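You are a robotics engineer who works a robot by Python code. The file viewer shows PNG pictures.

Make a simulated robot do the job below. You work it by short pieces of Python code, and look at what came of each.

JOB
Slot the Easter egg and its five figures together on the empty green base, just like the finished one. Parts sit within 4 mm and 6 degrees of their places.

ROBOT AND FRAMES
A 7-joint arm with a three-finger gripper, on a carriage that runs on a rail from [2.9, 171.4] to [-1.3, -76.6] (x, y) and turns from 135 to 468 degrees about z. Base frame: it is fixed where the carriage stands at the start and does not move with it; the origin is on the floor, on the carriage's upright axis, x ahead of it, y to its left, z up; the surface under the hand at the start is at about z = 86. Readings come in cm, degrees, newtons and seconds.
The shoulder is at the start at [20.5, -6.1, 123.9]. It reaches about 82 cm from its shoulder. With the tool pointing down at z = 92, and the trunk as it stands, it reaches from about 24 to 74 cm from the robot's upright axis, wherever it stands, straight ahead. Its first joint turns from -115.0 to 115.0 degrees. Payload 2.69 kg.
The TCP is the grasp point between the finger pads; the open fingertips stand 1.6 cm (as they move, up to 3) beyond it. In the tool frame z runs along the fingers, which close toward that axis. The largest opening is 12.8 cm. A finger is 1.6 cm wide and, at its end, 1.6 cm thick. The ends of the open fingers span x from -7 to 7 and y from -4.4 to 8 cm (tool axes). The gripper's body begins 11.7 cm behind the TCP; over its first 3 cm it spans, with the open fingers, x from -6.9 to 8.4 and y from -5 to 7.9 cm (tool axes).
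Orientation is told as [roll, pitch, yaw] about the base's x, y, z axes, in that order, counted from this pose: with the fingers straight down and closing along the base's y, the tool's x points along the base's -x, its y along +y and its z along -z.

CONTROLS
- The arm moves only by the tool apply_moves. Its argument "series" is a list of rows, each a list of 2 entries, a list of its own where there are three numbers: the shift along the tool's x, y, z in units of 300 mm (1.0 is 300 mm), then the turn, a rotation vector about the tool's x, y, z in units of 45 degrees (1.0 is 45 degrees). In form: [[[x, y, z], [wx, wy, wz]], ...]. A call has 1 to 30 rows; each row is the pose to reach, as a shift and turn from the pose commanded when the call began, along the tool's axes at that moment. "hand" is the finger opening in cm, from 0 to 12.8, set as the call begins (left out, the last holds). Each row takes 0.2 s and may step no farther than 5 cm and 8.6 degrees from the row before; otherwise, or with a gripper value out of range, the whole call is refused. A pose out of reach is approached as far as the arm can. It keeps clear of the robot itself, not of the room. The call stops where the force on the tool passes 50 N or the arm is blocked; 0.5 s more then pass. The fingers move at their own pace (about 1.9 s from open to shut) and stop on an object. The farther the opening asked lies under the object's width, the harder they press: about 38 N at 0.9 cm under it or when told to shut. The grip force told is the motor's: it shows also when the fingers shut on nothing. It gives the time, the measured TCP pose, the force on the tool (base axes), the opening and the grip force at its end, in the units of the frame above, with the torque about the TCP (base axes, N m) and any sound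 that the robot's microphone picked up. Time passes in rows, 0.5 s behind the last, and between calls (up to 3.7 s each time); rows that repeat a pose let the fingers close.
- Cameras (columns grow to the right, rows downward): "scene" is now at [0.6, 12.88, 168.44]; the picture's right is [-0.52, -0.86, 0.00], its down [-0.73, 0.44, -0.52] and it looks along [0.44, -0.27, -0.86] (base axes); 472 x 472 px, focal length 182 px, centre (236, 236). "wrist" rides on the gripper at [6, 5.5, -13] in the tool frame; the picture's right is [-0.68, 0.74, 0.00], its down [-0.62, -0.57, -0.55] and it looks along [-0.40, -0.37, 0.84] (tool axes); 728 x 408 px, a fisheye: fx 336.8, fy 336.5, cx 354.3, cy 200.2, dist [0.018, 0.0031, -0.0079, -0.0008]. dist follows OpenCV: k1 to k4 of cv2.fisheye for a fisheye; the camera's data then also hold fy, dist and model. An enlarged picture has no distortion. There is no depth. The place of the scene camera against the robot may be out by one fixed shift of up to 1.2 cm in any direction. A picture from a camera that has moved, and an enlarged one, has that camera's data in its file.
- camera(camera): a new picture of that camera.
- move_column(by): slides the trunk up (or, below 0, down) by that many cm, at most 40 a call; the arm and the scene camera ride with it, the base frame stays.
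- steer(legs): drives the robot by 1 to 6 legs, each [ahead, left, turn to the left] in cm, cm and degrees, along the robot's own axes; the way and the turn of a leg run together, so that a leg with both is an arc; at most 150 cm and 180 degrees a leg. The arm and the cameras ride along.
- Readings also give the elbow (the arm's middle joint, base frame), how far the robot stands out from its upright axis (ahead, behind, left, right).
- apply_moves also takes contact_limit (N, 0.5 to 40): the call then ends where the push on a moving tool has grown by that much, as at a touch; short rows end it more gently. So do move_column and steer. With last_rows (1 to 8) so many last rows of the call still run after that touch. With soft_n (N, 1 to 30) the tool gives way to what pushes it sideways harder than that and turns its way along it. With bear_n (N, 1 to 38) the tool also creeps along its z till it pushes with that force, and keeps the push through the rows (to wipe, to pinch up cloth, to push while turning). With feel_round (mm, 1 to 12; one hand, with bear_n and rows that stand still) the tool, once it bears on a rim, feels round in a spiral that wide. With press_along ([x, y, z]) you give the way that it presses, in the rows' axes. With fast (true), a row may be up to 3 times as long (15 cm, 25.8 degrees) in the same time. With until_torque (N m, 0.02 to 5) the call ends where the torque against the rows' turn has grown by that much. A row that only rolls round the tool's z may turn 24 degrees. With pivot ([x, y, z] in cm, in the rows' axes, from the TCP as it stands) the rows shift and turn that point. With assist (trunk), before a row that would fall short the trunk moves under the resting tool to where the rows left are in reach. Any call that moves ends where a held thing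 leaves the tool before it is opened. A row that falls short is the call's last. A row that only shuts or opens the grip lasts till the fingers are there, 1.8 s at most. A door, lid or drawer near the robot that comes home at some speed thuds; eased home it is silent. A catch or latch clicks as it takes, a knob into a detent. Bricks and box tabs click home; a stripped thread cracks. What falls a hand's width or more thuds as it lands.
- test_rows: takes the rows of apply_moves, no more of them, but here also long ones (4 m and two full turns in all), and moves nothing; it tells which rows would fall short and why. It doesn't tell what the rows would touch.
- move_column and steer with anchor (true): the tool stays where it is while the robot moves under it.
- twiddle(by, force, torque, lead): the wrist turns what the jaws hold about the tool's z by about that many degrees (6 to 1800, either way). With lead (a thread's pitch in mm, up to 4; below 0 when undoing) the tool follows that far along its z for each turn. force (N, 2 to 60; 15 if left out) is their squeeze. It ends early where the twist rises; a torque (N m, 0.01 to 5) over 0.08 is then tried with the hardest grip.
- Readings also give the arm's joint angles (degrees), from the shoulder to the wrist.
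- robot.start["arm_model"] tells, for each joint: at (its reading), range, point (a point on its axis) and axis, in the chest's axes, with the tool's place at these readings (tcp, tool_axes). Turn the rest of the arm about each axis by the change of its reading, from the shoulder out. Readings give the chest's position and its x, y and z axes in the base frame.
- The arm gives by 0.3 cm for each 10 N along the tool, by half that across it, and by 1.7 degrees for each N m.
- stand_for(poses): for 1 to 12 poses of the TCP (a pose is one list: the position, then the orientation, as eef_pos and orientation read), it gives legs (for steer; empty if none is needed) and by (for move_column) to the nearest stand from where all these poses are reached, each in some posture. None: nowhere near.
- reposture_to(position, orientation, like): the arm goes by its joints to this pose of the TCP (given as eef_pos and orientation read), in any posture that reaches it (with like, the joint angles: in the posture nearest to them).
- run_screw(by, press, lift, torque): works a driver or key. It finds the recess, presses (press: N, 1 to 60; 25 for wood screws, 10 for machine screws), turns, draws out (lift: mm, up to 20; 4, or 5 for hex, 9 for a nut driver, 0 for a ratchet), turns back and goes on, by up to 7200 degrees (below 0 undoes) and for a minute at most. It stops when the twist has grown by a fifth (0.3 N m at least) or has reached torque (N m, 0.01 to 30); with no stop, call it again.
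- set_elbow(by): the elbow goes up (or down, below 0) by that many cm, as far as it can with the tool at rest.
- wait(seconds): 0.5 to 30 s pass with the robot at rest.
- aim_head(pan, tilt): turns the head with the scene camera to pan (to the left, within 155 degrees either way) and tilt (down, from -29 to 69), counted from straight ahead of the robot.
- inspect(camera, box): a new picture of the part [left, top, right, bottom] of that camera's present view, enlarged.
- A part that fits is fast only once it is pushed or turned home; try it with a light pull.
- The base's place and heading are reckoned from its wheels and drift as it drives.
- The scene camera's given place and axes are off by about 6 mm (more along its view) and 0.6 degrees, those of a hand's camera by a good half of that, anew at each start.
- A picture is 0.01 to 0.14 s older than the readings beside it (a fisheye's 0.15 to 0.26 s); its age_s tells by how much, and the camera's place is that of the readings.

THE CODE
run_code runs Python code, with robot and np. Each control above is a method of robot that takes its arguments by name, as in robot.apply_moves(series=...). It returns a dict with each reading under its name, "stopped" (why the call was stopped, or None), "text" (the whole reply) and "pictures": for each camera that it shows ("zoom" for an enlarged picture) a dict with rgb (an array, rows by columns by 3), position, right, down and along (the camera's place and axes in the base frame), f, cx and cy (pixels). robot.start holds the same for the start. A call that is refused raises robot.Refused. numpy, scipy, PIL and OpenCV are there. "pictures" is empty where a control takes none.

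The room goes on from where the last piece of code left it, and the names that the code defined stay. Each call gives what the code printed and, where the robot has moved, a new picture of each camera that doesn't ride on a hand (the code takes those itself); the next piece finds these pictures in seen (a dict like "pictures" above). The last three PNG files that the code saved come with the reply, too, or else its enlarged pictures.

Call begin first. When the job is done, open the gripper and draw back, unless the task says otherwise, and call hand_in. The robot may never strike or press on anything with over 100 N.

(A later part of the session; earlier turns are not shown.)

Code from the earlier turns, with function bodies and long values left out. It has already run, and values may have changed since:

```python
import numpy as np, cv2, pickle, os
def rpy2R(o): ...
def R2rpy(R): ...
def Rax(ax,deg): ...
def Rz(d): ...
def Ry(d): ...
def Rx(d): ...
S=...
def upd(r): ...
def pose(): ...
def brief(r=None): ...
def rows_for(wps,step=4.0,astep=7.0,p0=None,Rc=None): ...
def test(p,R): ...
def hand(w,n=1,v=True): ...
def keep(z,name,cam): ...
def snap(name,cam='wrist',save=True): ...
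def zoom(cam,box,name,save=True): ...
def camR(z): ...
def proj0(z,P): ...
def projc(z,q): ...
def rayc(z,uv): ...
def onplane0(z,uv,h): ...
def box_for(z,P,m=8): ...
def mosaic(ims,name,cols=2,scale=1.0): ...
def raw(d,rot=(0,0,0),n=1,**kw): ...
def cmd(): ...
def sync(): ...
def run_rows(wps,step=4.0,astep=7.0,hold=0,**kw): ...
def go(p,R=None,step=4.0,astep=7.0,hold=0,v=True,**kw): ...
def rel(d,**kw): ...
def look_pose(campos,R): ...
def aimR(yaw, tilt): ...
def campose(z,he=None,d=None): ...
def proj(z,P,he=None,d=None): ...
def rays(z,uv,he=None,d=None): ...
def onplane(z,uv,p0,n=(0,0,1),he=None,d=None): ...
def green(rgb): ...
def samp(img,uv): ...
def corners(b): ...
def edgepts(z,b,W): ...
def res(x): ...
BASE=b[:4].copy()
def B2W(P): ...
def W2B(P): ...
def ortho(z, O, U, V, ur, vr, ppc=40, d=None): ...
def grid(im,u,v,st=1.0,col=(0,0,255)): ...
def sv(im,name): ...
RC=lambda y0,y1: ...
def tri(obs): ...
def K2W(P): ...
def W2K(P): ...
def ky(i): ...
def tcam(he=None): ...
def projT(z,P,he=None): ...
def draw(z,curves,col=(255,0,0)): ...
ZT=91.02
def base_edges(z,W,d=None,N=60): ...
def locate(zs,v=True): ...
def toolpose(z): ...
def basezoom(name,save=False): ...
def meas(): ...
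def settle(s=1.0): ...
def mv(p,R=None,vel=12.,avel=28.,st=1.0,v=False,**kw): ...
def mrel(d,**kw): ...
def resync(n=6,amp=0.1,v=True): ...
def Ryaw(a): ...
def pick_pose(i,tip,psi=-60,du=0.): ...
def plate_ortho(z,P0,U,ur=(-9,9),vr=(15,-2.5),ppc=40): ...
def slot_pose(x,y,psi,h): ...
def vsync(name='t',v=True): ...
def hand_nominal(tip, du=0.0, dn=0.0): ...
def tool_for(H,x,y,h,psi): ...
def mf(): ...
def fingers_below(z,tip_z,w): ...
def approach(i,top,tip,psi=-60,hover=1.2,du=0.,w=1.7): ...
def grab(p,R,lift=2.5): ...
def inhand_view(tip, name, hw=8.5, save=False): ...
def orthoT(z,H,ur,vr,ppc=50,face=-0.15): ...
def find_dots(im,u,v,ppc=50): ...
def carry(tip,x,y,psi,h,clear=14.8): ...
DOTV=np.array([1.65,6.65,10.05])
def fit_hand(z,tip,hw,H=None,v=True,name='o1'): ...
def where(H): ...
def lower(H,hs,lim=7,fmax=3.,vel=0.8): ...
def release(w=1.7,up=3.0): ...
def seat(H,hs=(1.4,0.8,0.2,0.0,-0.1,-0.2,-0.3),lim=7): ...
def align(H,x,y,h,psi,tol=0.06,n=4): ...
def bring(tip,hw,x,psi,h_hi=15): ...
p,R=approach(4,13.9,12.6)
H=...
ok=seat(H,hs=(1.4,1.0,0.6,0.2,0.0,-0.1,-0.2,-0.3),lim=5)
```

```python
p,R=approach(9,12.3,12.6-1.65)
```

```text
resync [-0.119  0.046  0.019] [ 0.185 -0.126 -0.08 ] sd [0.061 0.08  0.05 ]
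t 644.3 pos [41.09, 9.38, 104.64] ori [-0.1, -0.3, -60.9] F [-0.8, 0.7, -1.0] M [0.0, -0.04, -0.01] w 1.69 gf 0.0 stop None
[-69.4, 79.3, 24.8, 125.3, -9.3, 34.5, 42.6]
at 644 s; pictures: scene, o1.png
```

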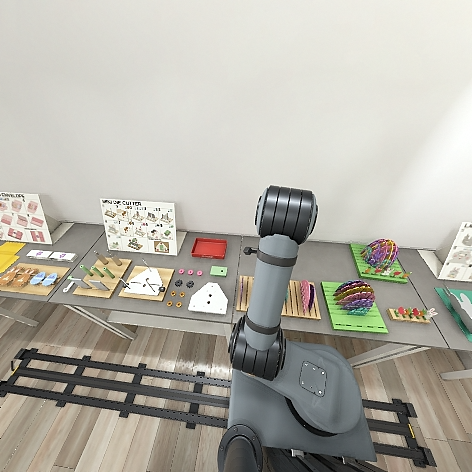

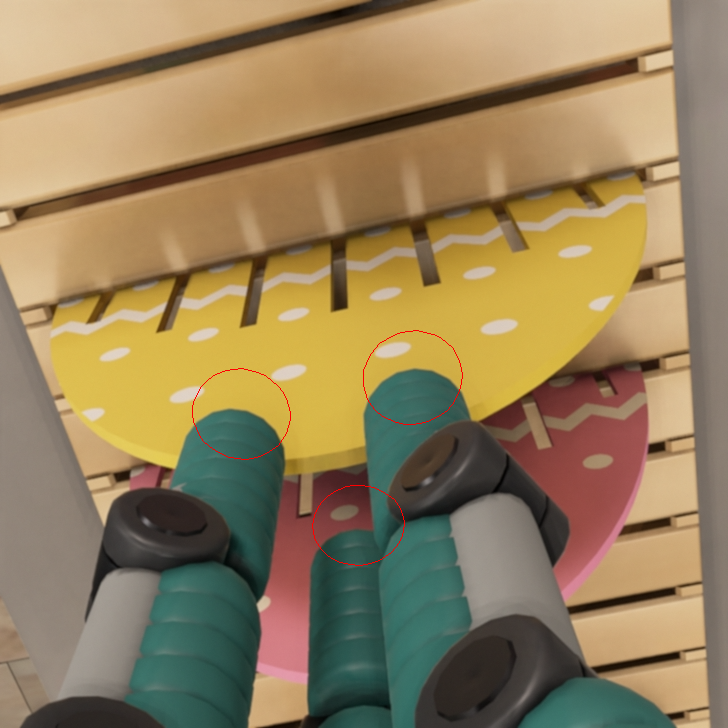

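```python
add=r'''
def bring_up(tip,hw,y,psi,h):
    carry(tip,1.8,y,psi,16.0)
    z=inhand_view(tip,'i',hw+0.6)
    H=fit_hand(z,tip,hw)
    vsync(); mv(*tool_for(H,1.8,y,15.5,psi),vel=3,st=0)
    r=mv(*tool_for(H,1.8,y,h,psi),vel=2.5,contact_limit=3)
    if r['stopped']: return H,False
    ok=align(H,1.8,y,h,psi); print(ok,S['last']['joint angles'])
    z=inhand_view(tip,'i2',hw+0.6,True)
    return H,ok
'''
open('lib.py','a').write(add); exec(add)
if grab(p,R):
    H,ok=bring_up(12.6,7.8,0,-60,14.5)
```

```text
t 647.6 pos [41.14, 9.36, 101.97] ori [-0.1, -0.4, -60.9] F [0.3, -0.7, 1.4] M [-0.02, -0.05, -0.02] w 1.69 gf 0.0 stop None
t 649.2 pos [41.15, 9.38, 101.96] ori [-0.4, 0.0, -60.8] F [0.5, 0.5, 0.4] M [0.05, -0.01, 0.02] w 0.73 gf 37.4 stop None
[-0.08  0.16  0.1 ]
t 652.5 pos [41.03, 9.47, 104.4] ori [-0.4, -0.1, -60.8] F [0.8, 1.1, 0.2] M [0.03, 0.0, 0.02] w 0.82 gf 37.9 stop None
[-0.1  -0.16 -0.32]
t 663.1 pos [41.64, -30.91, 119.73] ori [-0.2, -0.1, -58.4] F [-0.1, -0.4, -1.1] M [0.05, 0.01, -0.01] w 0.82 gf 37.9 stop None
in hand: dots 16 cost 1.7 [-0.059  0.061  0.049 -0.299  0.386  0.078] foot shift [-0.149 -0.008  0.05 ]
locate [ 0 71 48 84] mad 0.010 [ 0.04   0.086  0.002  0.027 -0.019  0.066]
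vis err [ 0.188 -0.036  0.042] [-0.116  0.061  0.092]
  at [ 1.84   0.076 14.524] tilt [-0.273 -0.067  0.171]
  at [ 1.855 -0.023 14.516] tilt [-0.181 -0.158  0.175]
True [-12.4, 71.9, 27.6, 80.5, -25.0, 85.3, -25.8]
at 668 s; pictures: scene, o1.png, i2.png
```

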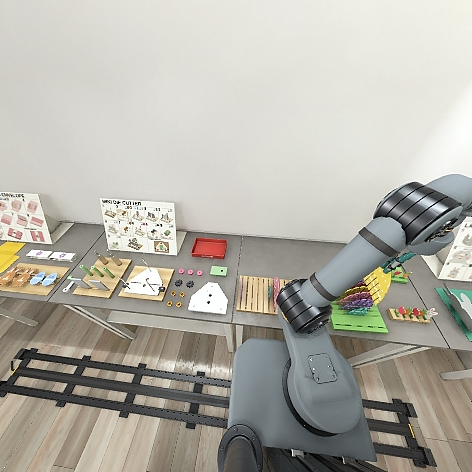

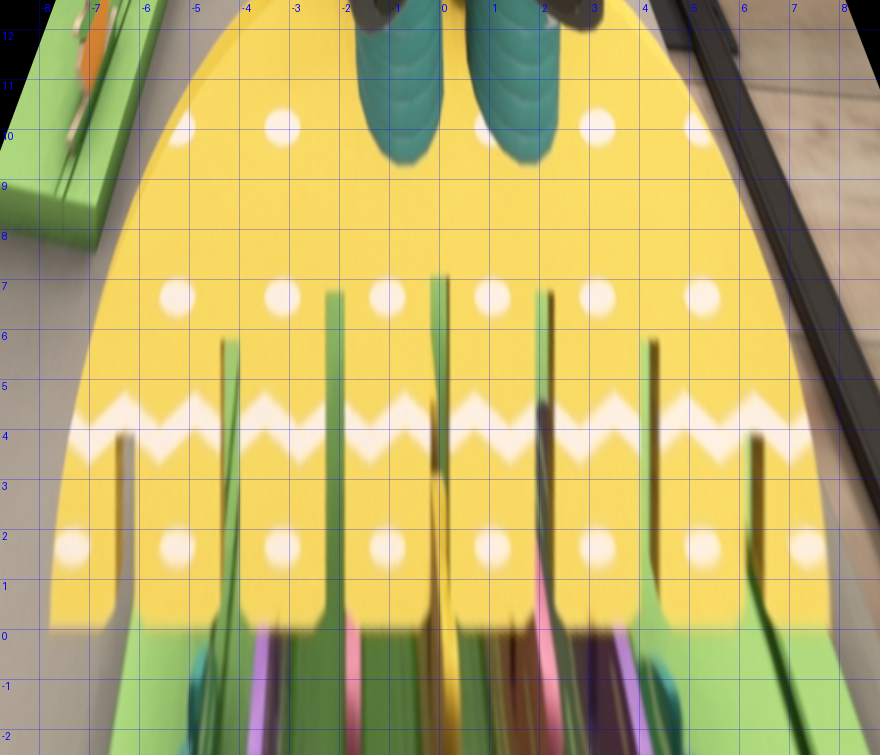

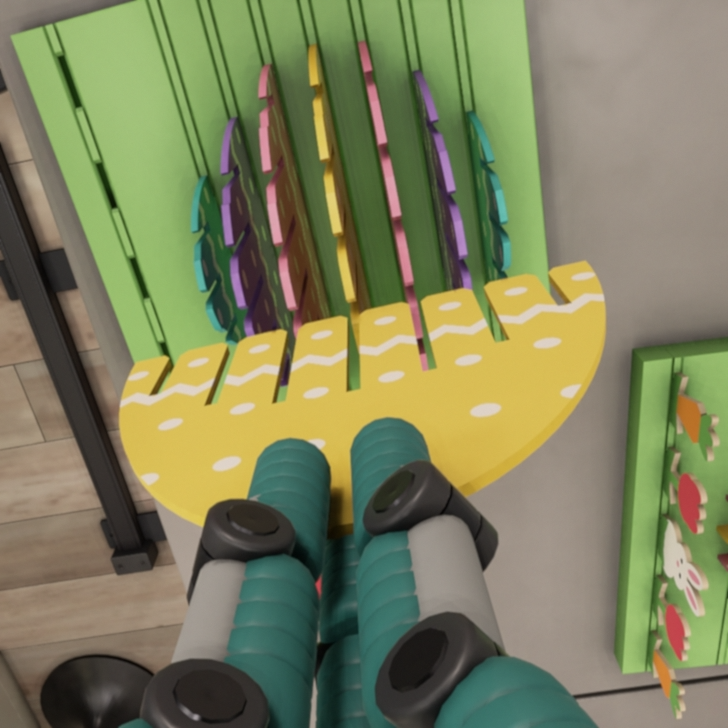

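```python
add=r'''
def slide(H,y,hs,x=1.8,lim=4,fmax=2.5):
    for h2 in hs:
        P,a=where(H)
        if h2>P[2]-0.05: continue
        e=np.array([x,y,h2])-P; e[:2]=np.clip(e[:2]*0.6,-0.12,0.12)
        r=mrel(Rz(BASE[3])@e,vel=1.2,st=1.0,contact_limit=lim)
        if r['stopped']: settle(1.)
        f=mf(); m=S['last']['moment']; vsync(v=False); P,a=where(H); print('  h',h2,'at',P,a,'F',f,m)
        if np.linalg.norm(f)>fmax or r['stopped']: return False
    return True
'''
open('lib.py','a').write(add); exec(add)
ok=slide(H,0,[13.6,12.8,11.8,10.5,9,7.8])
z=inhand_view(12.6,'i2',8.4,True)
```

```text
h 13.6 at [ 1.802  0.057 13.532] [-0.307 -0.219  0.18 ] F [-0.11 -0.23 -0.27] [0.03, 0.0, 0.0]
  h 12.8 at [ 1.704 -0.058 12.893] [-0.252 -0.124  0.169] F [-0.18 -0.32 -0.55] [-0.02, -0.01, 0.03]
  h 11.8 at [ 1.847 -0.011 11.78 ] [-0.272 -0.087  0.176] F [ 0.12  0.09 -0.23] [0.01, 0.04, 0.02]
  h 10.5 at [ 1.76  -0.005 10.56 ] [-0.297 -0.103  0.159] F [-0.08 -0.08 -0.27] [0.0, -0.03, 0.02]
  h 9 at [ 1.813 -0.063  8.905] [-0.302 -0.105  0.144] F [-0.05 -0.08 -0.23] [0.0, 0.03, 0.03]
  h 7.8 at [1.8   0.069 7.827] [-0.242 -0.073  0.135] F [ 0.02 -0.13 -0.28] [0.0, -0.01, 0.03]
at 684 s; pictures: scene, i2.png
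```

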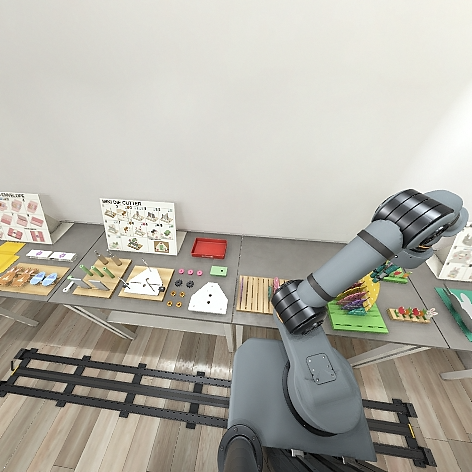

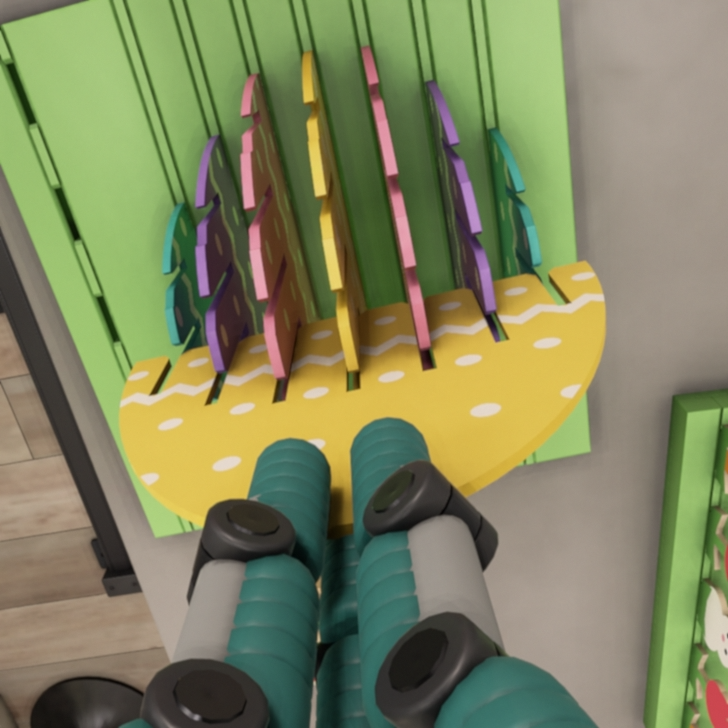

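```python
ok=slide(H,0,[6.8,6.0,5.0,4.0,3.0,2.2,1.65],lim=5)
z=inhand_view(12.6,'i2',8.4,True)
```

```text
h 6.8 at [ 1.72  -0.001  6.835] [-0.342 -0.099  0.141] F [-0.18 -0.05 -0.23] [0.02, 0.01, -0.01]
  h 6.0 at [ 1.806 -0.063  5.955] [-0.304 -0.09   0.143] F [ 0.13 -0.04 -0.39] [-0.02, -0.01, -0.02]
  h 5.0 at [ 1.806 -0.063  5.094] [-0.326 -0.099  0.138] F [ 0.02 -0.07 -0.45] [0.0, 0.0, 0.0]
  h 4.0 at [1.837 0.02  3.999] [-0.254 -0.101  0.133] F [ 0.    0.   -0.37] [0.0, 0.02, 0.0]
  h 3.0 at [ 1.745 -0.015  2.921] [-0.294 -0.108  0.134] F [-0.25 -0.02 -0.61] [0.0, 0.02, -0.01]
  h 2.2 at [1.661 0.062 2.215] [ 0.165 -0.009  0.139] F [ 0.11  0.   -0.31] [0.01, 0.02, -0.05]
  h 1.65 at [ 1.813 -0.019  1.59 ] [ 0.129 -0.02   0.147] F [ 0.08  0.16 -0.4 ] [0.01, 0.0, 0.0]
at 702 s; pictures: scene, i2.png
```

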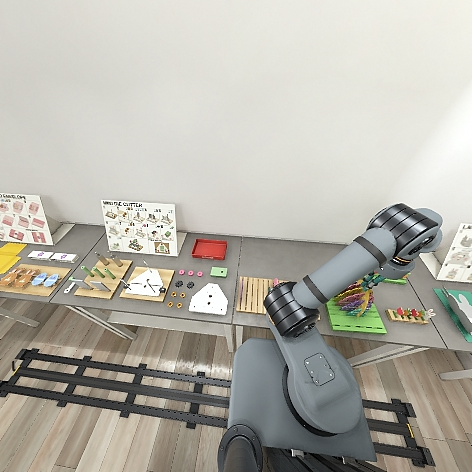

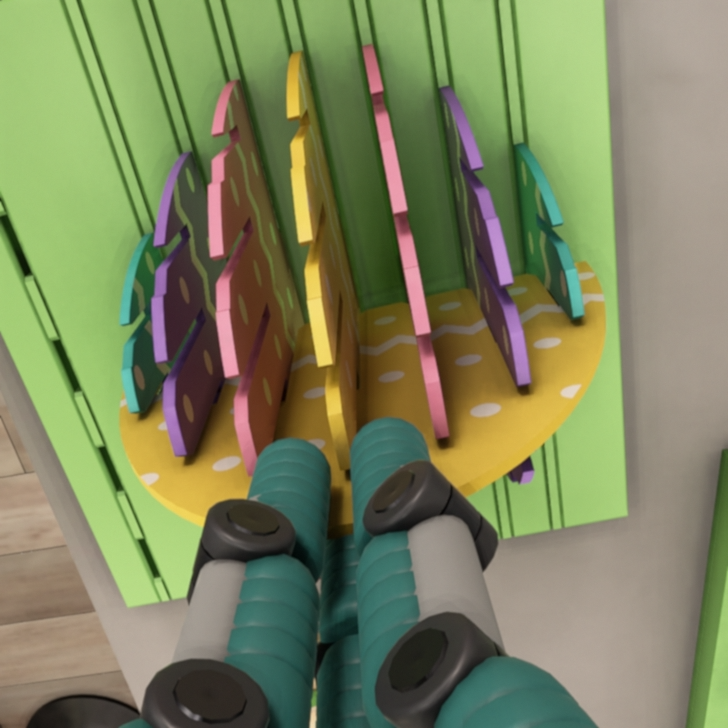

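```python
add=r'''
def check_plate(z,y,hw,side,name='o1',top=14.5):
    # rectify the picture onto the face of the crossing plate at y (side=+1: its +y face)
    Rb=Rz(BASE[3]); im,u,v=ortho(z,B2W([1.8,y+0.15*side,0]),Rb[:,0],[0,0,1],(-hw-1,hw+1),(top,-1),50)
    D=find_dots(im,u,v); sv(grid(im,u,v),name)
    if len(D):
        dv=D[:,1]-DOTV[np.abs(D[:,1:2]-DOTV).argmin(1)]; du=D[:,0]-(np.round(D[:,0]/2.1-0.5)+0.5)*2.1
        print('dots',len(D),'du',du,'dv',dv)
    return D
'''
open('lib.py','a').write(add); exec(add)
r=hand(1.5,n=5); print([l for l in r['text'].split('\n') if ':' not in l or 'sound' in l],mf())
mrel([0,0,2],vel=2,contact_limit=4)
a,z=basezoom('b',True); locate([a,z])
z2=inhand_view(12.6,'i2',8.4); z2['d']=z['d']
check_plate(z2,0,7.8,1)
```

```text
t 703.3 pos [41.49, -30.96, 105.26] ori [-0.6, 0.1, -58.4] F [-0.5, 0.2, -0.7] M [-0.01, 0.03, 0.01] w 1.54 gf 0.0 stop None
[] [-0.01  0.09 -0.04]
locate [ 35 107  54 120] mad 0.008 [ 0.041  0.032 -0.094 -0.075 -0.062 -0.074]
dots 4 du [-0.01   0.006 -0.011 -0.009] dv [-0.038 -0.082 -0.037 -0.082]
at 706 s; pictures: scene, bz.png, o1.png
```

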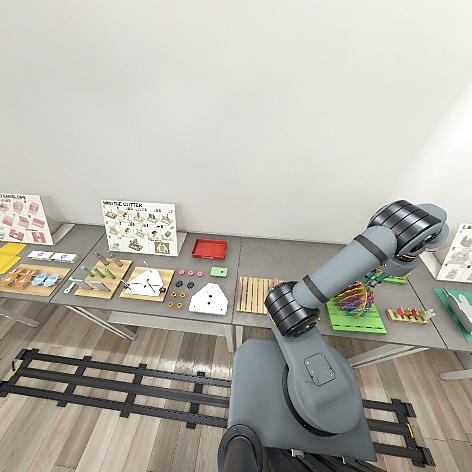

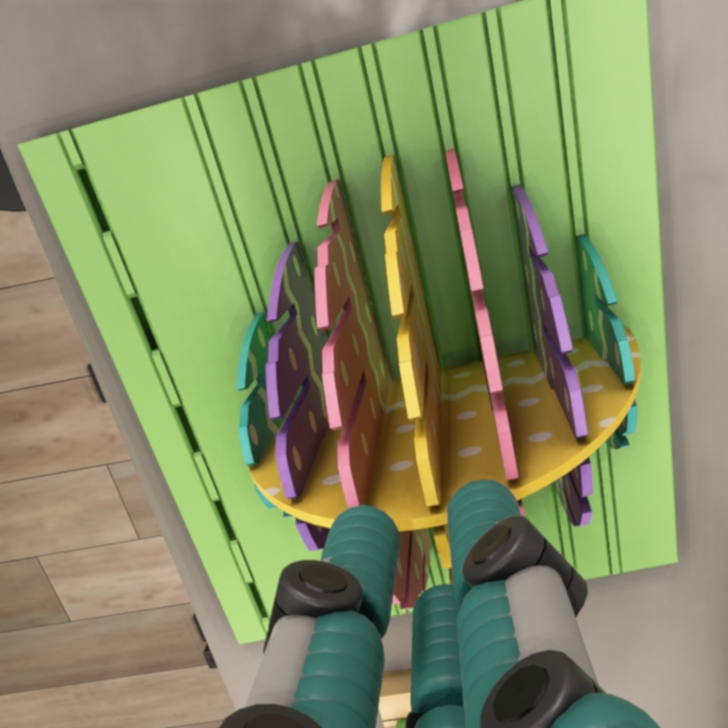

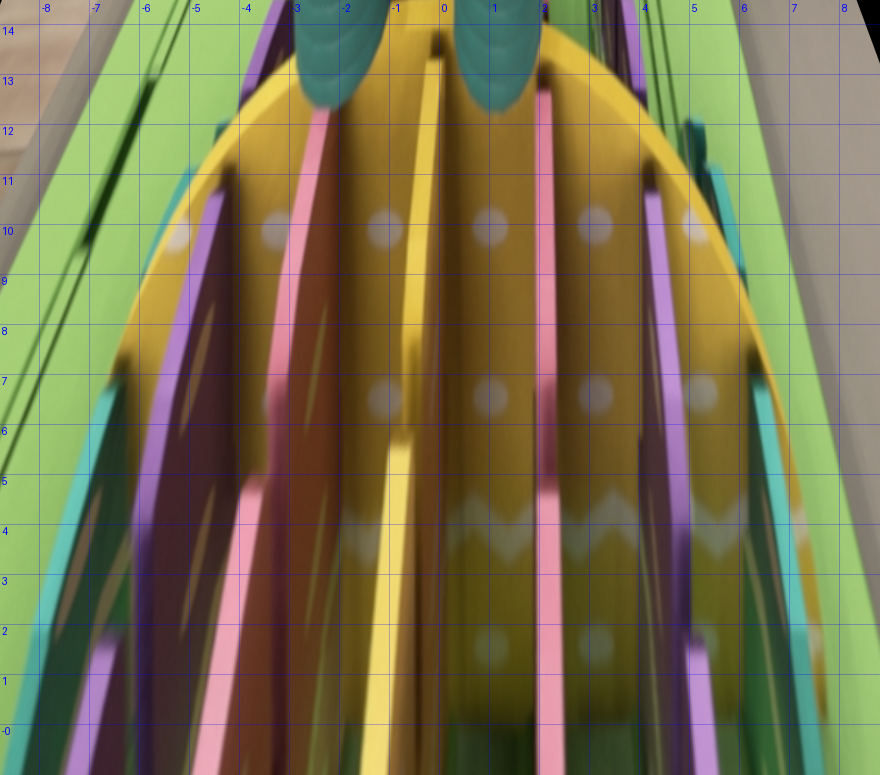

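```python
p,R=approach(7,11.85,12.1-1.65)
```

```text
resync [ 0.016  0.07  -0.007] [ 0.097 -0.175 -0.13 ] sd [0.049 0.076 0.052]
t 724.2 pos [40.89, 4.25, 104.1] ori [-0.2, 0.2, -60.9] F [0.1, 0.3, -0.9] M [-0.02, 0.0, -0.02] w 1.72 gf 0.0 stop None
[-73.1, 92.7, 30.7, 119.1, -9.1, 35.6, 32.3]
at 724 s; pictures: scene, o1.png
```

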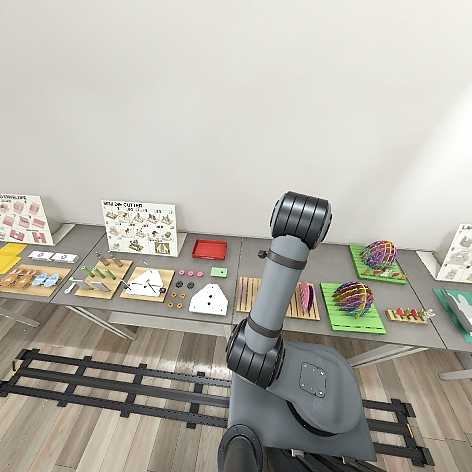

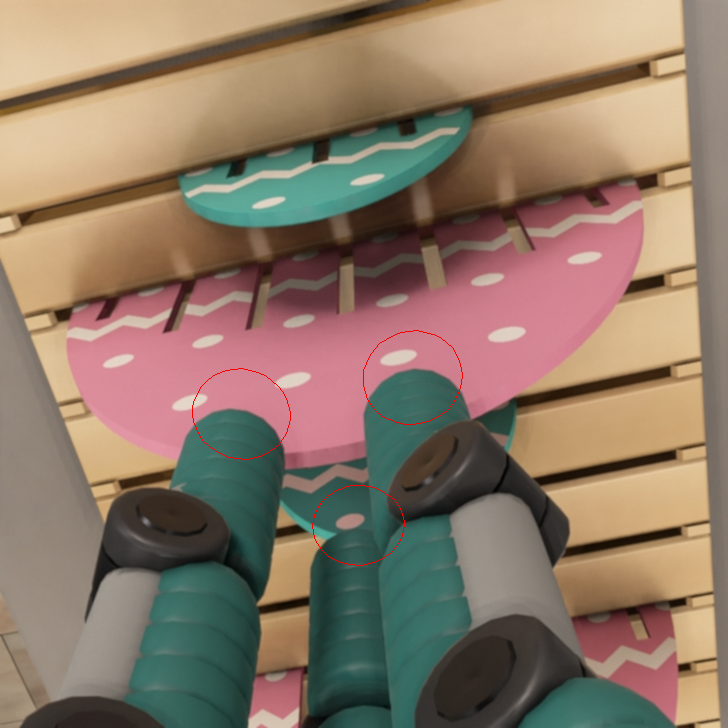

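```python
if grab(p,R):
    H,ok=bring_up(12.1,7.5,2.1,-60,14.3)
    if ok:
        ok=slide(H,2.1,[13.2,12.4,11.0,9.3,7.6,6.6,5.6,4.6,3.6,2.8,2.2])
        z=inhand_view(12.1,'i3',8.4,True)
```

```text
t 727.5 pos [41.05, 4.25, 101.48] ori [-0.2, 0.2, -60.9] F [-0.6, -0.8, 0.4] M [0.01, -0.01, 0.0] w 1.72 gf 0.0 stop None
t 729.1 pos [41.05, 4.25, 101.47] ori [-0.3, 0.1, -60.9] F [0.6, -0.1, 0.0] M [-0.02, -0.01, 0.01] w 0.81 gf 37.8 stop None
[ 0.18 -0.17 -0.11]
t 732.4 pos [40.81, 4.37, 103.98] ori [-0.2, 0.3, -60.9] F [1.3, 0.0, 0.5] M [0.0, 0.0, 0.04] w 0.72 gf 37.8 stop None
[-0.22 -0.03 -0.01]
t 742.2 pos [41.41, -29.0, 119.03] ori [-0.3, 0.1, -58.3] F [0.4, 1.1, 0.6] M [-0.01, -0.02, -0.01] w 0.79 gf 37.7 stop None
in hand: dots 14 cost 1.5 [-0.069  0.063 -0.022 -0.379  0.372  0.074] foot shift [-0.152 -0.022 -0.022]
locate [ 0 68 83 73] mad 0.009 [ 0.104  0.148 -0.097  0.059 -0.046  0.038]
vis err [ 0.151 -0.114 -0.095] [-0.027  0.241  0.099]
  at [ 1.869  2.13  14.229] tilt [-0.241 -0.337  0.158]
  at [ 1.776  2.159 14.307] tilt [0.332 0.103 0.152]
True [-25.7, 84.3, 31.9, 77.9, -24.8, 83.1, -23.7]
  h 13.2 at [ 1.749  2.025 13.271] [0.26  0.159 0.137] F [-0.3  -0.15 -0.5 ] [0.01, -0.02, 0.01]
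  h 12.4 at [ 1.727  2.08  12.386] [0.25 0.18 0.13] F [ 0.17  0.07 -0.39] [0.02, 0.02, -0.03]
  h 11.0 at [ 1.786  2.197 10.99 ] [0.266 0.177 0.123] F [-0.01  0.42 -0.44] [0.01, -0.03, 0.02]
  h 9.3 at [1.811 2.142 9.294] [0.225 0.162 0.121] F [ 0.07 -0.11 -0.25] [0.0, 0.01, 0.02]
  h 7.6 at [1.775 2.039 7.626] [0.25  0.181 0.126] F [-0.03 -0.12 -0.51] [0.0, 0.0, -0.02]
  h 6.6 at [1.787 2.13  6.59 ] [0.249 0.193 0.124] F [-0.04  0.09 -0.36] [-0.06, 0.04, 0.03]
  h 5.6 at [1.819 2.11  5.594] [0.241 0.181 0.119] F [-0.24 -0.07 -0.3 ] [0.03, -0.02, -0.01]
  h 4.6 at [1.739 2.113 4.606] [0.238 0.199 0.123] F [-0.06 -0.1  -0.22] [0.01, -0.02, 0.0]
  h 3.6 at [1.816 2.081 3.644] [0.194 0.145 0.129] F [ 0.13 -0.23 -0.22] [-0.01, 0.0, 0.03]
  h 2.8 at [1.836 2.109 2.792] [0.231 0.191 0.129] F [-0.03  0.18 -0.35] [-0.01, 0.05, 0.01]
  h 2.2 at [1.797 2.102 2.141] [0.243 0.15  0.128] F [ 0.05  0.17 -0.56] [0.01, -0.03, 0.02]
at 779 s; pictures: scene, o1.png, i2.png, i3.png
```

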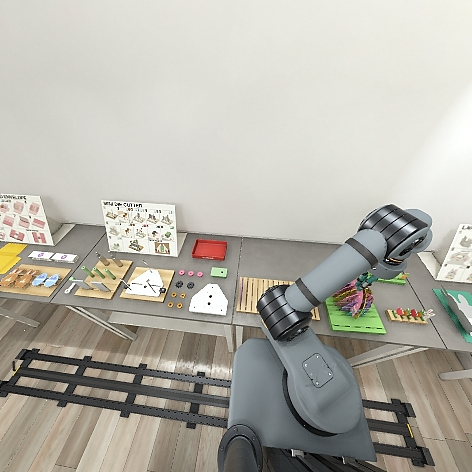

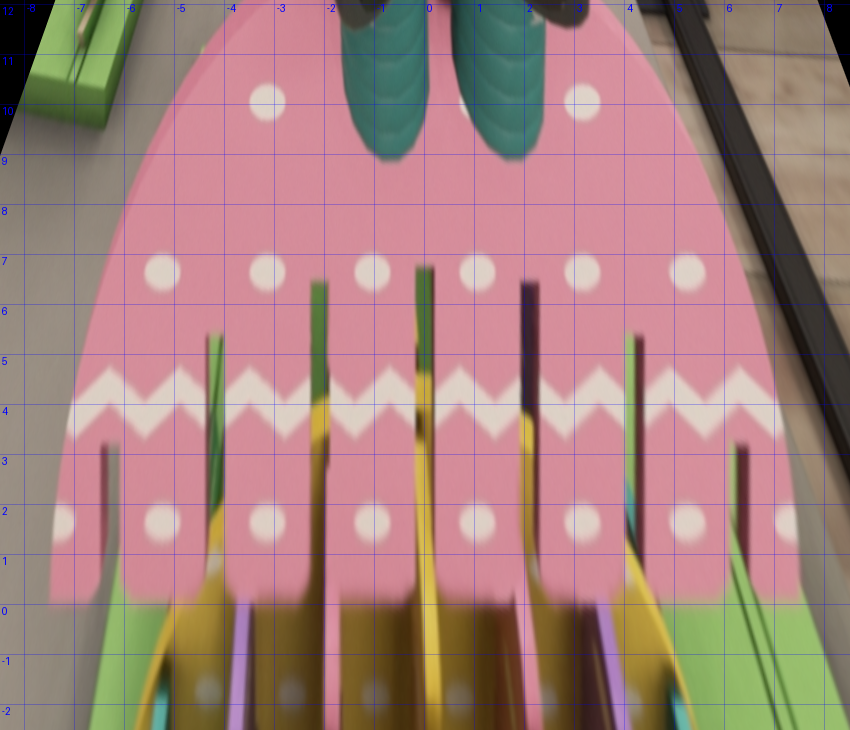

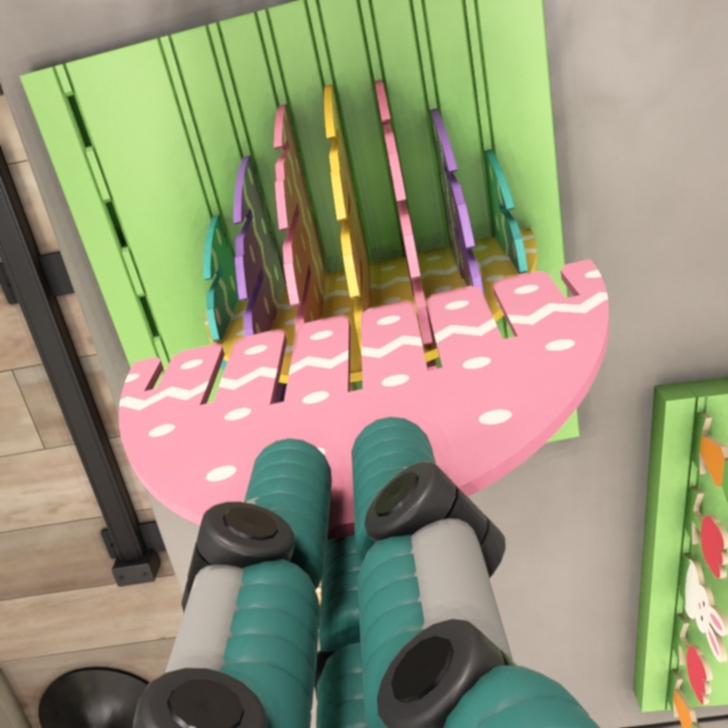

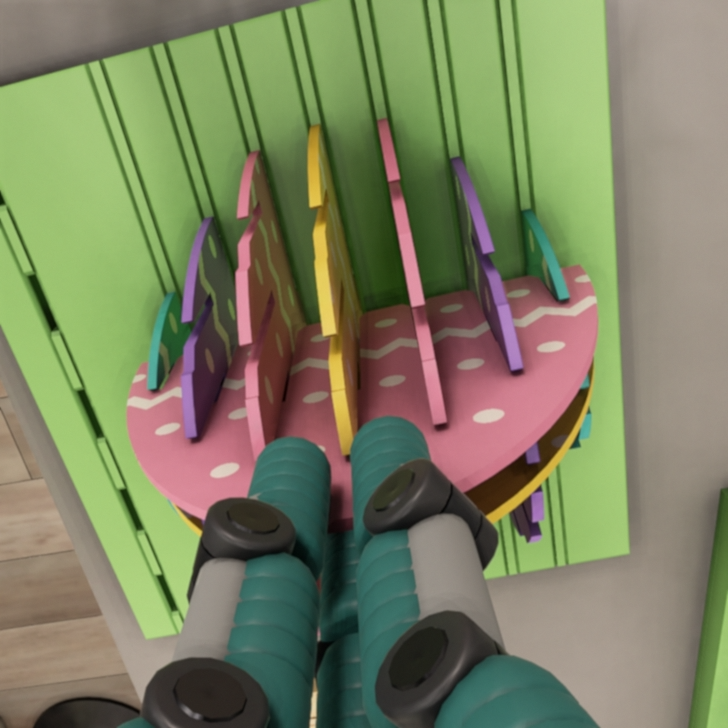

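```python
add=r'''
def letgo(y,hw,side,w=1.3,up=2.5):
    r=hand(w,n=5); print(mf())
    mrel([0,0,up],vel=2,contact_limit=4)
    a,z=basezoom('b',True); locate([a,z])
    return check_plate(z,y,hw,side,'o2')
'''
open('lib.py','a').write(add); exec(add)
letgo(2.1,7.5,1,1.5)
p,R=approach(2,11.85,12.1-1.65)
```

```text
t 779.9 pos [41.42, -28.75, 105.23] ori [-0.7, -0.2, -58.6] F [0.4, 0.0, 0.7] M [0.01, 0.01, -0.01] w 1.53 gf 0.1 stop None
[-0.08 -0.12  0.17]
locate [ 28 115  86 120] mad 0.010 [-0.022 -0.025 -0.104 -0.038 -0.056  0.028]
dots 7 du [-0.021 -0.04  -0.028 -0.003  0.02  -0.03  -0.015] dv [-0.106 -0.141 -0.129 -0.12  -0.127 -0.137 -0.153]
resync [-0.028 -0.057 -0.107] [-0.225  0.333  0.07 ] sd [0.055 0.065 0.072]
t 799.2 pos [40.84, -8.76, 104.03] ori [0.5, 0.3, -60.8] F [-0.4, -0.3, -0.2] M [-0.01, 0.0, -0.02] w 1.74 gf 0.0 stop None
[-60.4, 100.4, 33.8, 111.0, -9.8, 40.9, 9.5]
at 799 s; pictures: scene, bz.png, o2.png, o1.png
```

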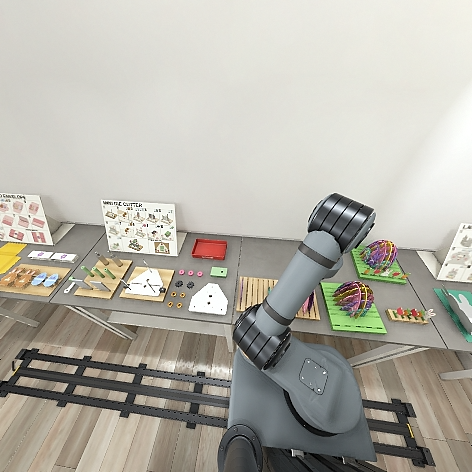

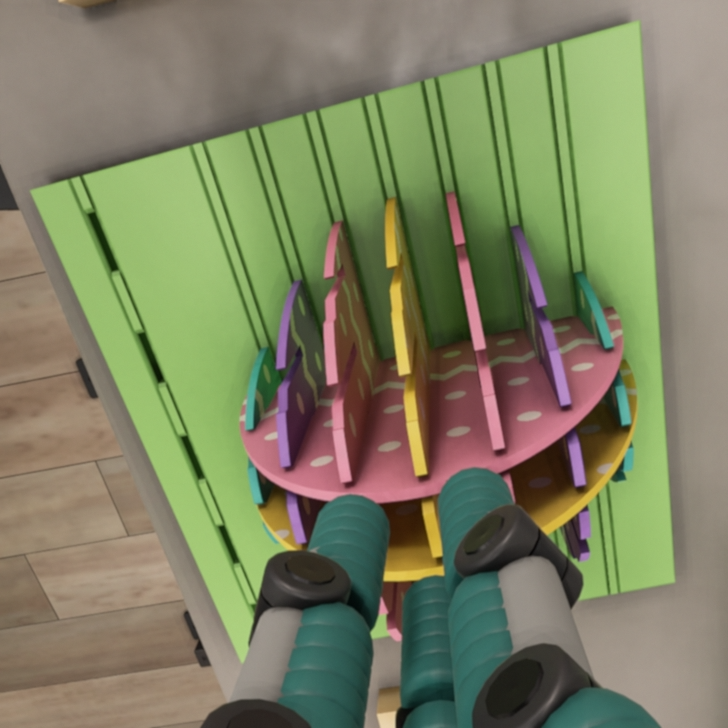

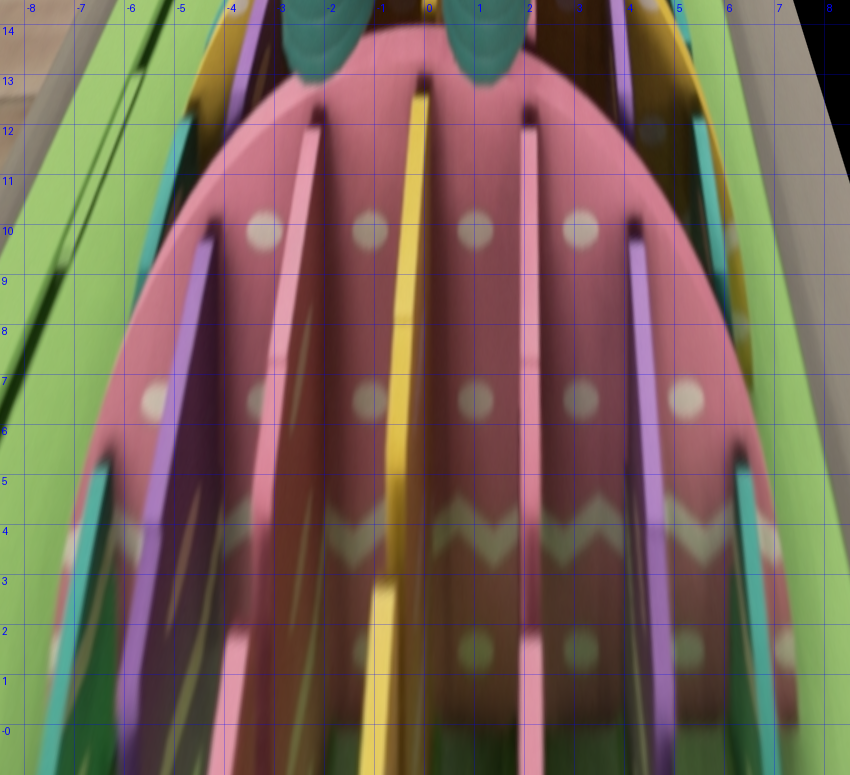

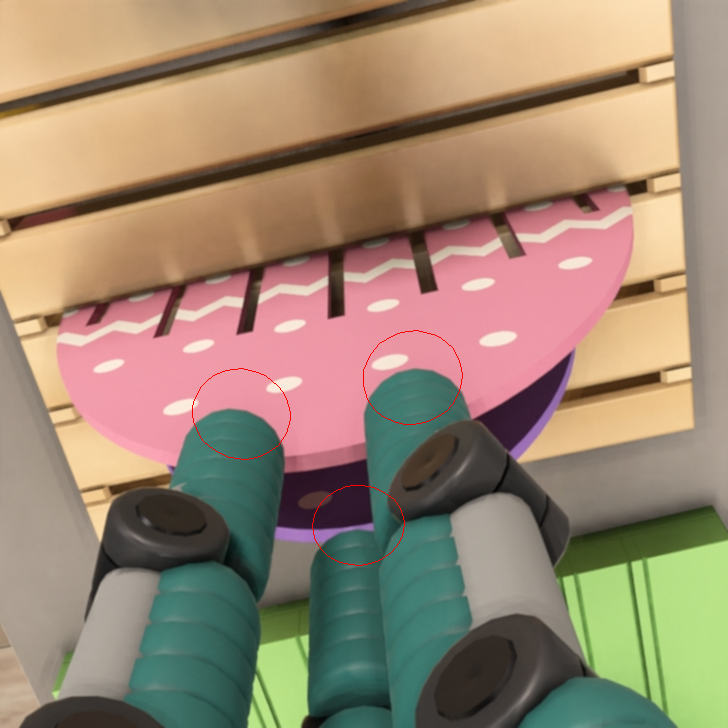

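```python
if grab(p,R):
    H,ok=bring_up(12.1,7.5,-2.1,-60,14.3)
    if ok:
        ok=slide(H,-2.1,[13.2,12.4,11.0,9.3,7.6,6.6,5.6,4.6,3.6,2.8,2.15])
        z=inhand_view(12.1,'i3',8.4,True)
```

```text
t 802.4 pos [40.85, -8.76, 101.68] ori [0.5, 0.3, -60.8] F [-0.5, 0.3, 0.0] M [0.02, -0.04, 0.0] w 1.74 gf 0.0 stop None
t 804.0 pos [40.85, -8.77, 101.67] ori [0.5, 0.3, -60.9] F [-0.6, -0.2, 0.0] M [-0.03, 0.0, 0.01] w 0.7 gf 38.2 stop None
[-0.37 -0.27 -0.28]
t 807.3 pos [40.84, -8.73, 103.87] ori [0.5, 0.3, -60.8] F [-0.2, -0.2, 0.0] M [-0.01, -0.01, 0.0] w 0.7 gf 38.4 stop None
[ 0.28  0.05 -0.46]
t 816.3 pos [41.43, -33.09, 119.04] ori [0.3, -0.2, -58.6] F [0.6, -0.3, -1.6] M [-0.02, 0.01, 0.01] w 0.7 gf 38.1 stop None
in hand: dots 14 cost 1.9 [ 0.023  0.062 -0.1   -0.25  -0.23   0.102] foot shift [ 0.074  0.006 -0.1  ]
locate [ 0 72 27 94] mad 0.010 [ 0.04   0.094 -0.162  0.036 -0.023 -0.043]
vis err [-0.091  0.02  -0.089] [-0.016 -0.44  -0.152]
  at [ 1.879 -2.209 14.225] tilt [-0.168 -0.355 -0.056]
  at [ 1.825 -2.107 14.279] tilt [0.311 0.152 0.434]
True [-16.3, 77.3, 34.1, 71.6, -26.0, 87.8, -28.5]
  h 13.2 at [ 1.698 -1.998 13.207] [0.304 0.261 0.445] F [-0.19  0.2  -0.26] [0.0, 0.01, -0.03]
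  h 12.4 at [ 1.83  -2.129 12.377] [0.3   0.223 0.449] F [-0.15  0.08 -0.31] [-0.01, 0.03, 0.0]
  h 11.0 at [ 1.809 -2.071 11.107] [0.294 0.24  0.449] F [ 0.02  0.05 -0.36] [0.05, 0.02, 0.0]
  h 9.3 at [ 1.836 -2.081  9.244] [0.275 0.189 0.422] F [-0.19  0.28 -0.36] [0.03, -0.01, -0.01]
  h 7.6 at [ 1.739 -2.039  7.614] [0.274 0.243 0.422] F [-0.02  0.16 -0.35] [0.0, 0.02, 0.0]
  h 6.6 at [ 1.758 -2.137  6.629] [0.249 0.217 0.418] F [ 0.14 -0.26 -0.39] [0.02, 0.01, -0.03]
  h 5.6 at [ 1.765 -2.118  5.6  ] [0.282 0.264 0.429] F [-0.1   0.21 -0.08] [-0.04, 0.02, 0.03]
  h 4.6 at [ 1.875 -2.13   4.52 ] [0.271 0.228 0.414] F [0.42 0.02 0.06] [-0.02, 0.01, -0.02]
  h 3.6 at [ 1.788 -2.077  3.664] [0.19  0.251 0.416] F [ 0.19  0.13 -0.13] [-0.01, -0.01, 0.01]
  h 2.8 at [ 1.814 -2.105  2.827] [0.297 0.193 0.405] F [ 0.01  0.03 -0.49] [-0.01, -0.01, 0.02]
  h 2.15 at [ 1.733 -2.071  2.178] [0.262 0.285 0.41 ] F [ 0.02 -0.49 -0.57] [0.01, 0.02, 0.0]
at 853 s; pictures: scene, o1.png, i2.png, i3.png
```

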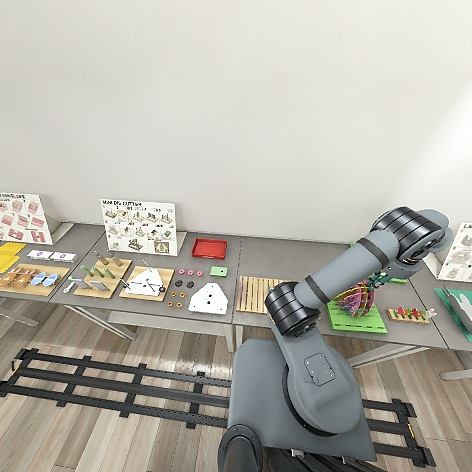

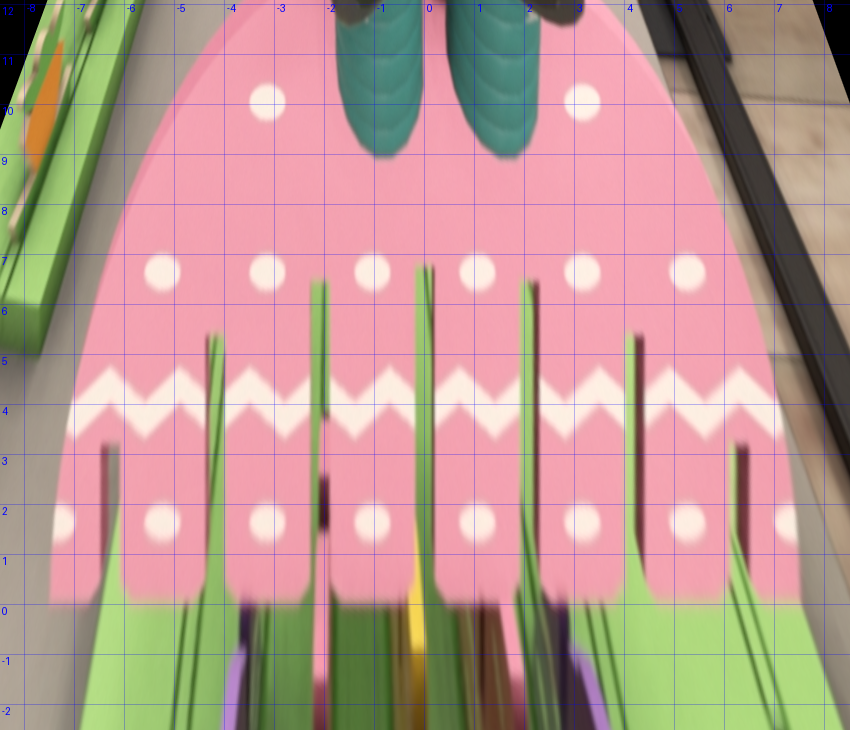

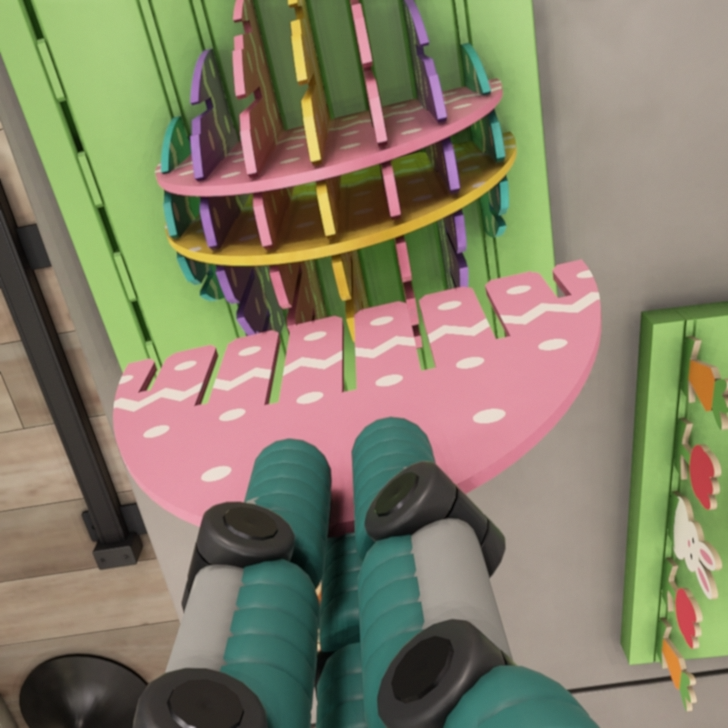

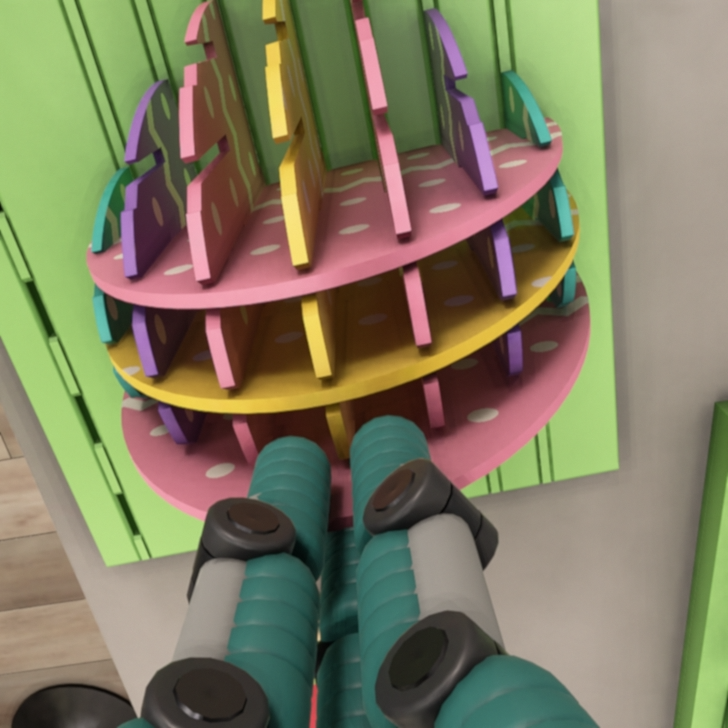

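```python
add=r'''
def side_check(y,hw,side,name='o2'):
    c=cmd()[0]
    if c[2]<ZT+17: mv([c[0],c[1],ZT+17],vel=5,st=0)
    psi=(-45 if side>0 else -225)+BASE[3]
    R=Ryaw(psi); cp=B2W([1.8,y+side*13,0]); p=look_pose(cp,R); p[2]=ZT+17
    turn_to(p,psi,hand=9)
    a,z=basezoom('b',False); locate([a,z])
    z2=zoom('wrist',box_for(a,B2W([[1.8-hw-1,y,0],[1.8+hw+1,y,0],[1.8-hw,y,12],[1.8+hw,y,12],[1.8,y,14.5]])),'bs'); z2['d']=z['d']
    return check_plate(z2,y,hw,side,name)
def cur_psi():
    y=R2rpy(cmd()[1])[2]; j=S['last']['joint angles']
    est=-(j[6]+j[0]+j[1]+j[4])+(-30 if False else 0)
    return y+360*np.round((est-y)/360)
def turn_to(p,psi,**kw):
    p0=cmd()[0]; s0=cur_psi(); n=int(np.ceil(abs(psi-s0)/130+1e-6))
    for i in range(1,n+1):
        r=mv(p0+(np.array(p)-p0)*i/n,Ryaw(s0+(psi-s0)*i/n),st=1.0 if i==n else 0,**kw)
    return r
'''
open('lib.py','a').write(add); exec(add)
print(cur_psi(),S['last']['joint angles'])
r=hand(1.5,n=5); print(mf())
mrel([0,0,2.5],vel=2,contact_limit=4)
side_check(-2.1,7.5,-1); print(cur_psi(),S['last']['joint angles'])
turn_to([41,-15,ZT+17],-60)
p,R=approach(1,10.0,10.3-1.65)
```

```text
-58.103093526685214 [-24.0, 85.5, 46.6, 78.3, -17.7, 64.0, -20.5]
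t 853.9 pos [41.51, -32.84, 105.43] ori [-0.2, -0.4, -58.2] F [-0.8, -0.1, 0.2] M [-0.02, -0.01, 0.01] w 1.52 gf 0.0 stop None
[-0.13  0.04  0.07]
locate [ 56 102  45  69] mad 0.008 [ 0.013 -0.095 -0.085  0.038  0.015  0.066]
dots 11 du [ 0.003 -0.025  0.011  0.019 -0.056 -0.01  -0.005 -0.003  0.002 -0.005 -0.018] dv [-0.061 -0.067 -0.061 -0.051 -0.075 -0.066 -0.077 -0.079 -0.078 -0.069 -0.067]
-223.4133298468034 [-18.0, 82.6, 51.5, 58.3, -24.0, 83.5, 134.8]
resync [-0.005  0.031  0.044] [ 0.121  0.297 -0.03 ] sd [0.046 0.063 0.082]
t 893.0 pos [40.73, -11.32, 102.23] ori [0.3, -0.1, -60.8] F [-0.2, -0.4, 0.2] M [0.0, -0.01, -0.01] w 1.64 gf 0.1 stop None
[-62.6, 105.4, 37.1, 104.7, -11.1, 44.2, 6.3]
at 893 s; pictures: scene, bs.png, o2.png, o1.png
```

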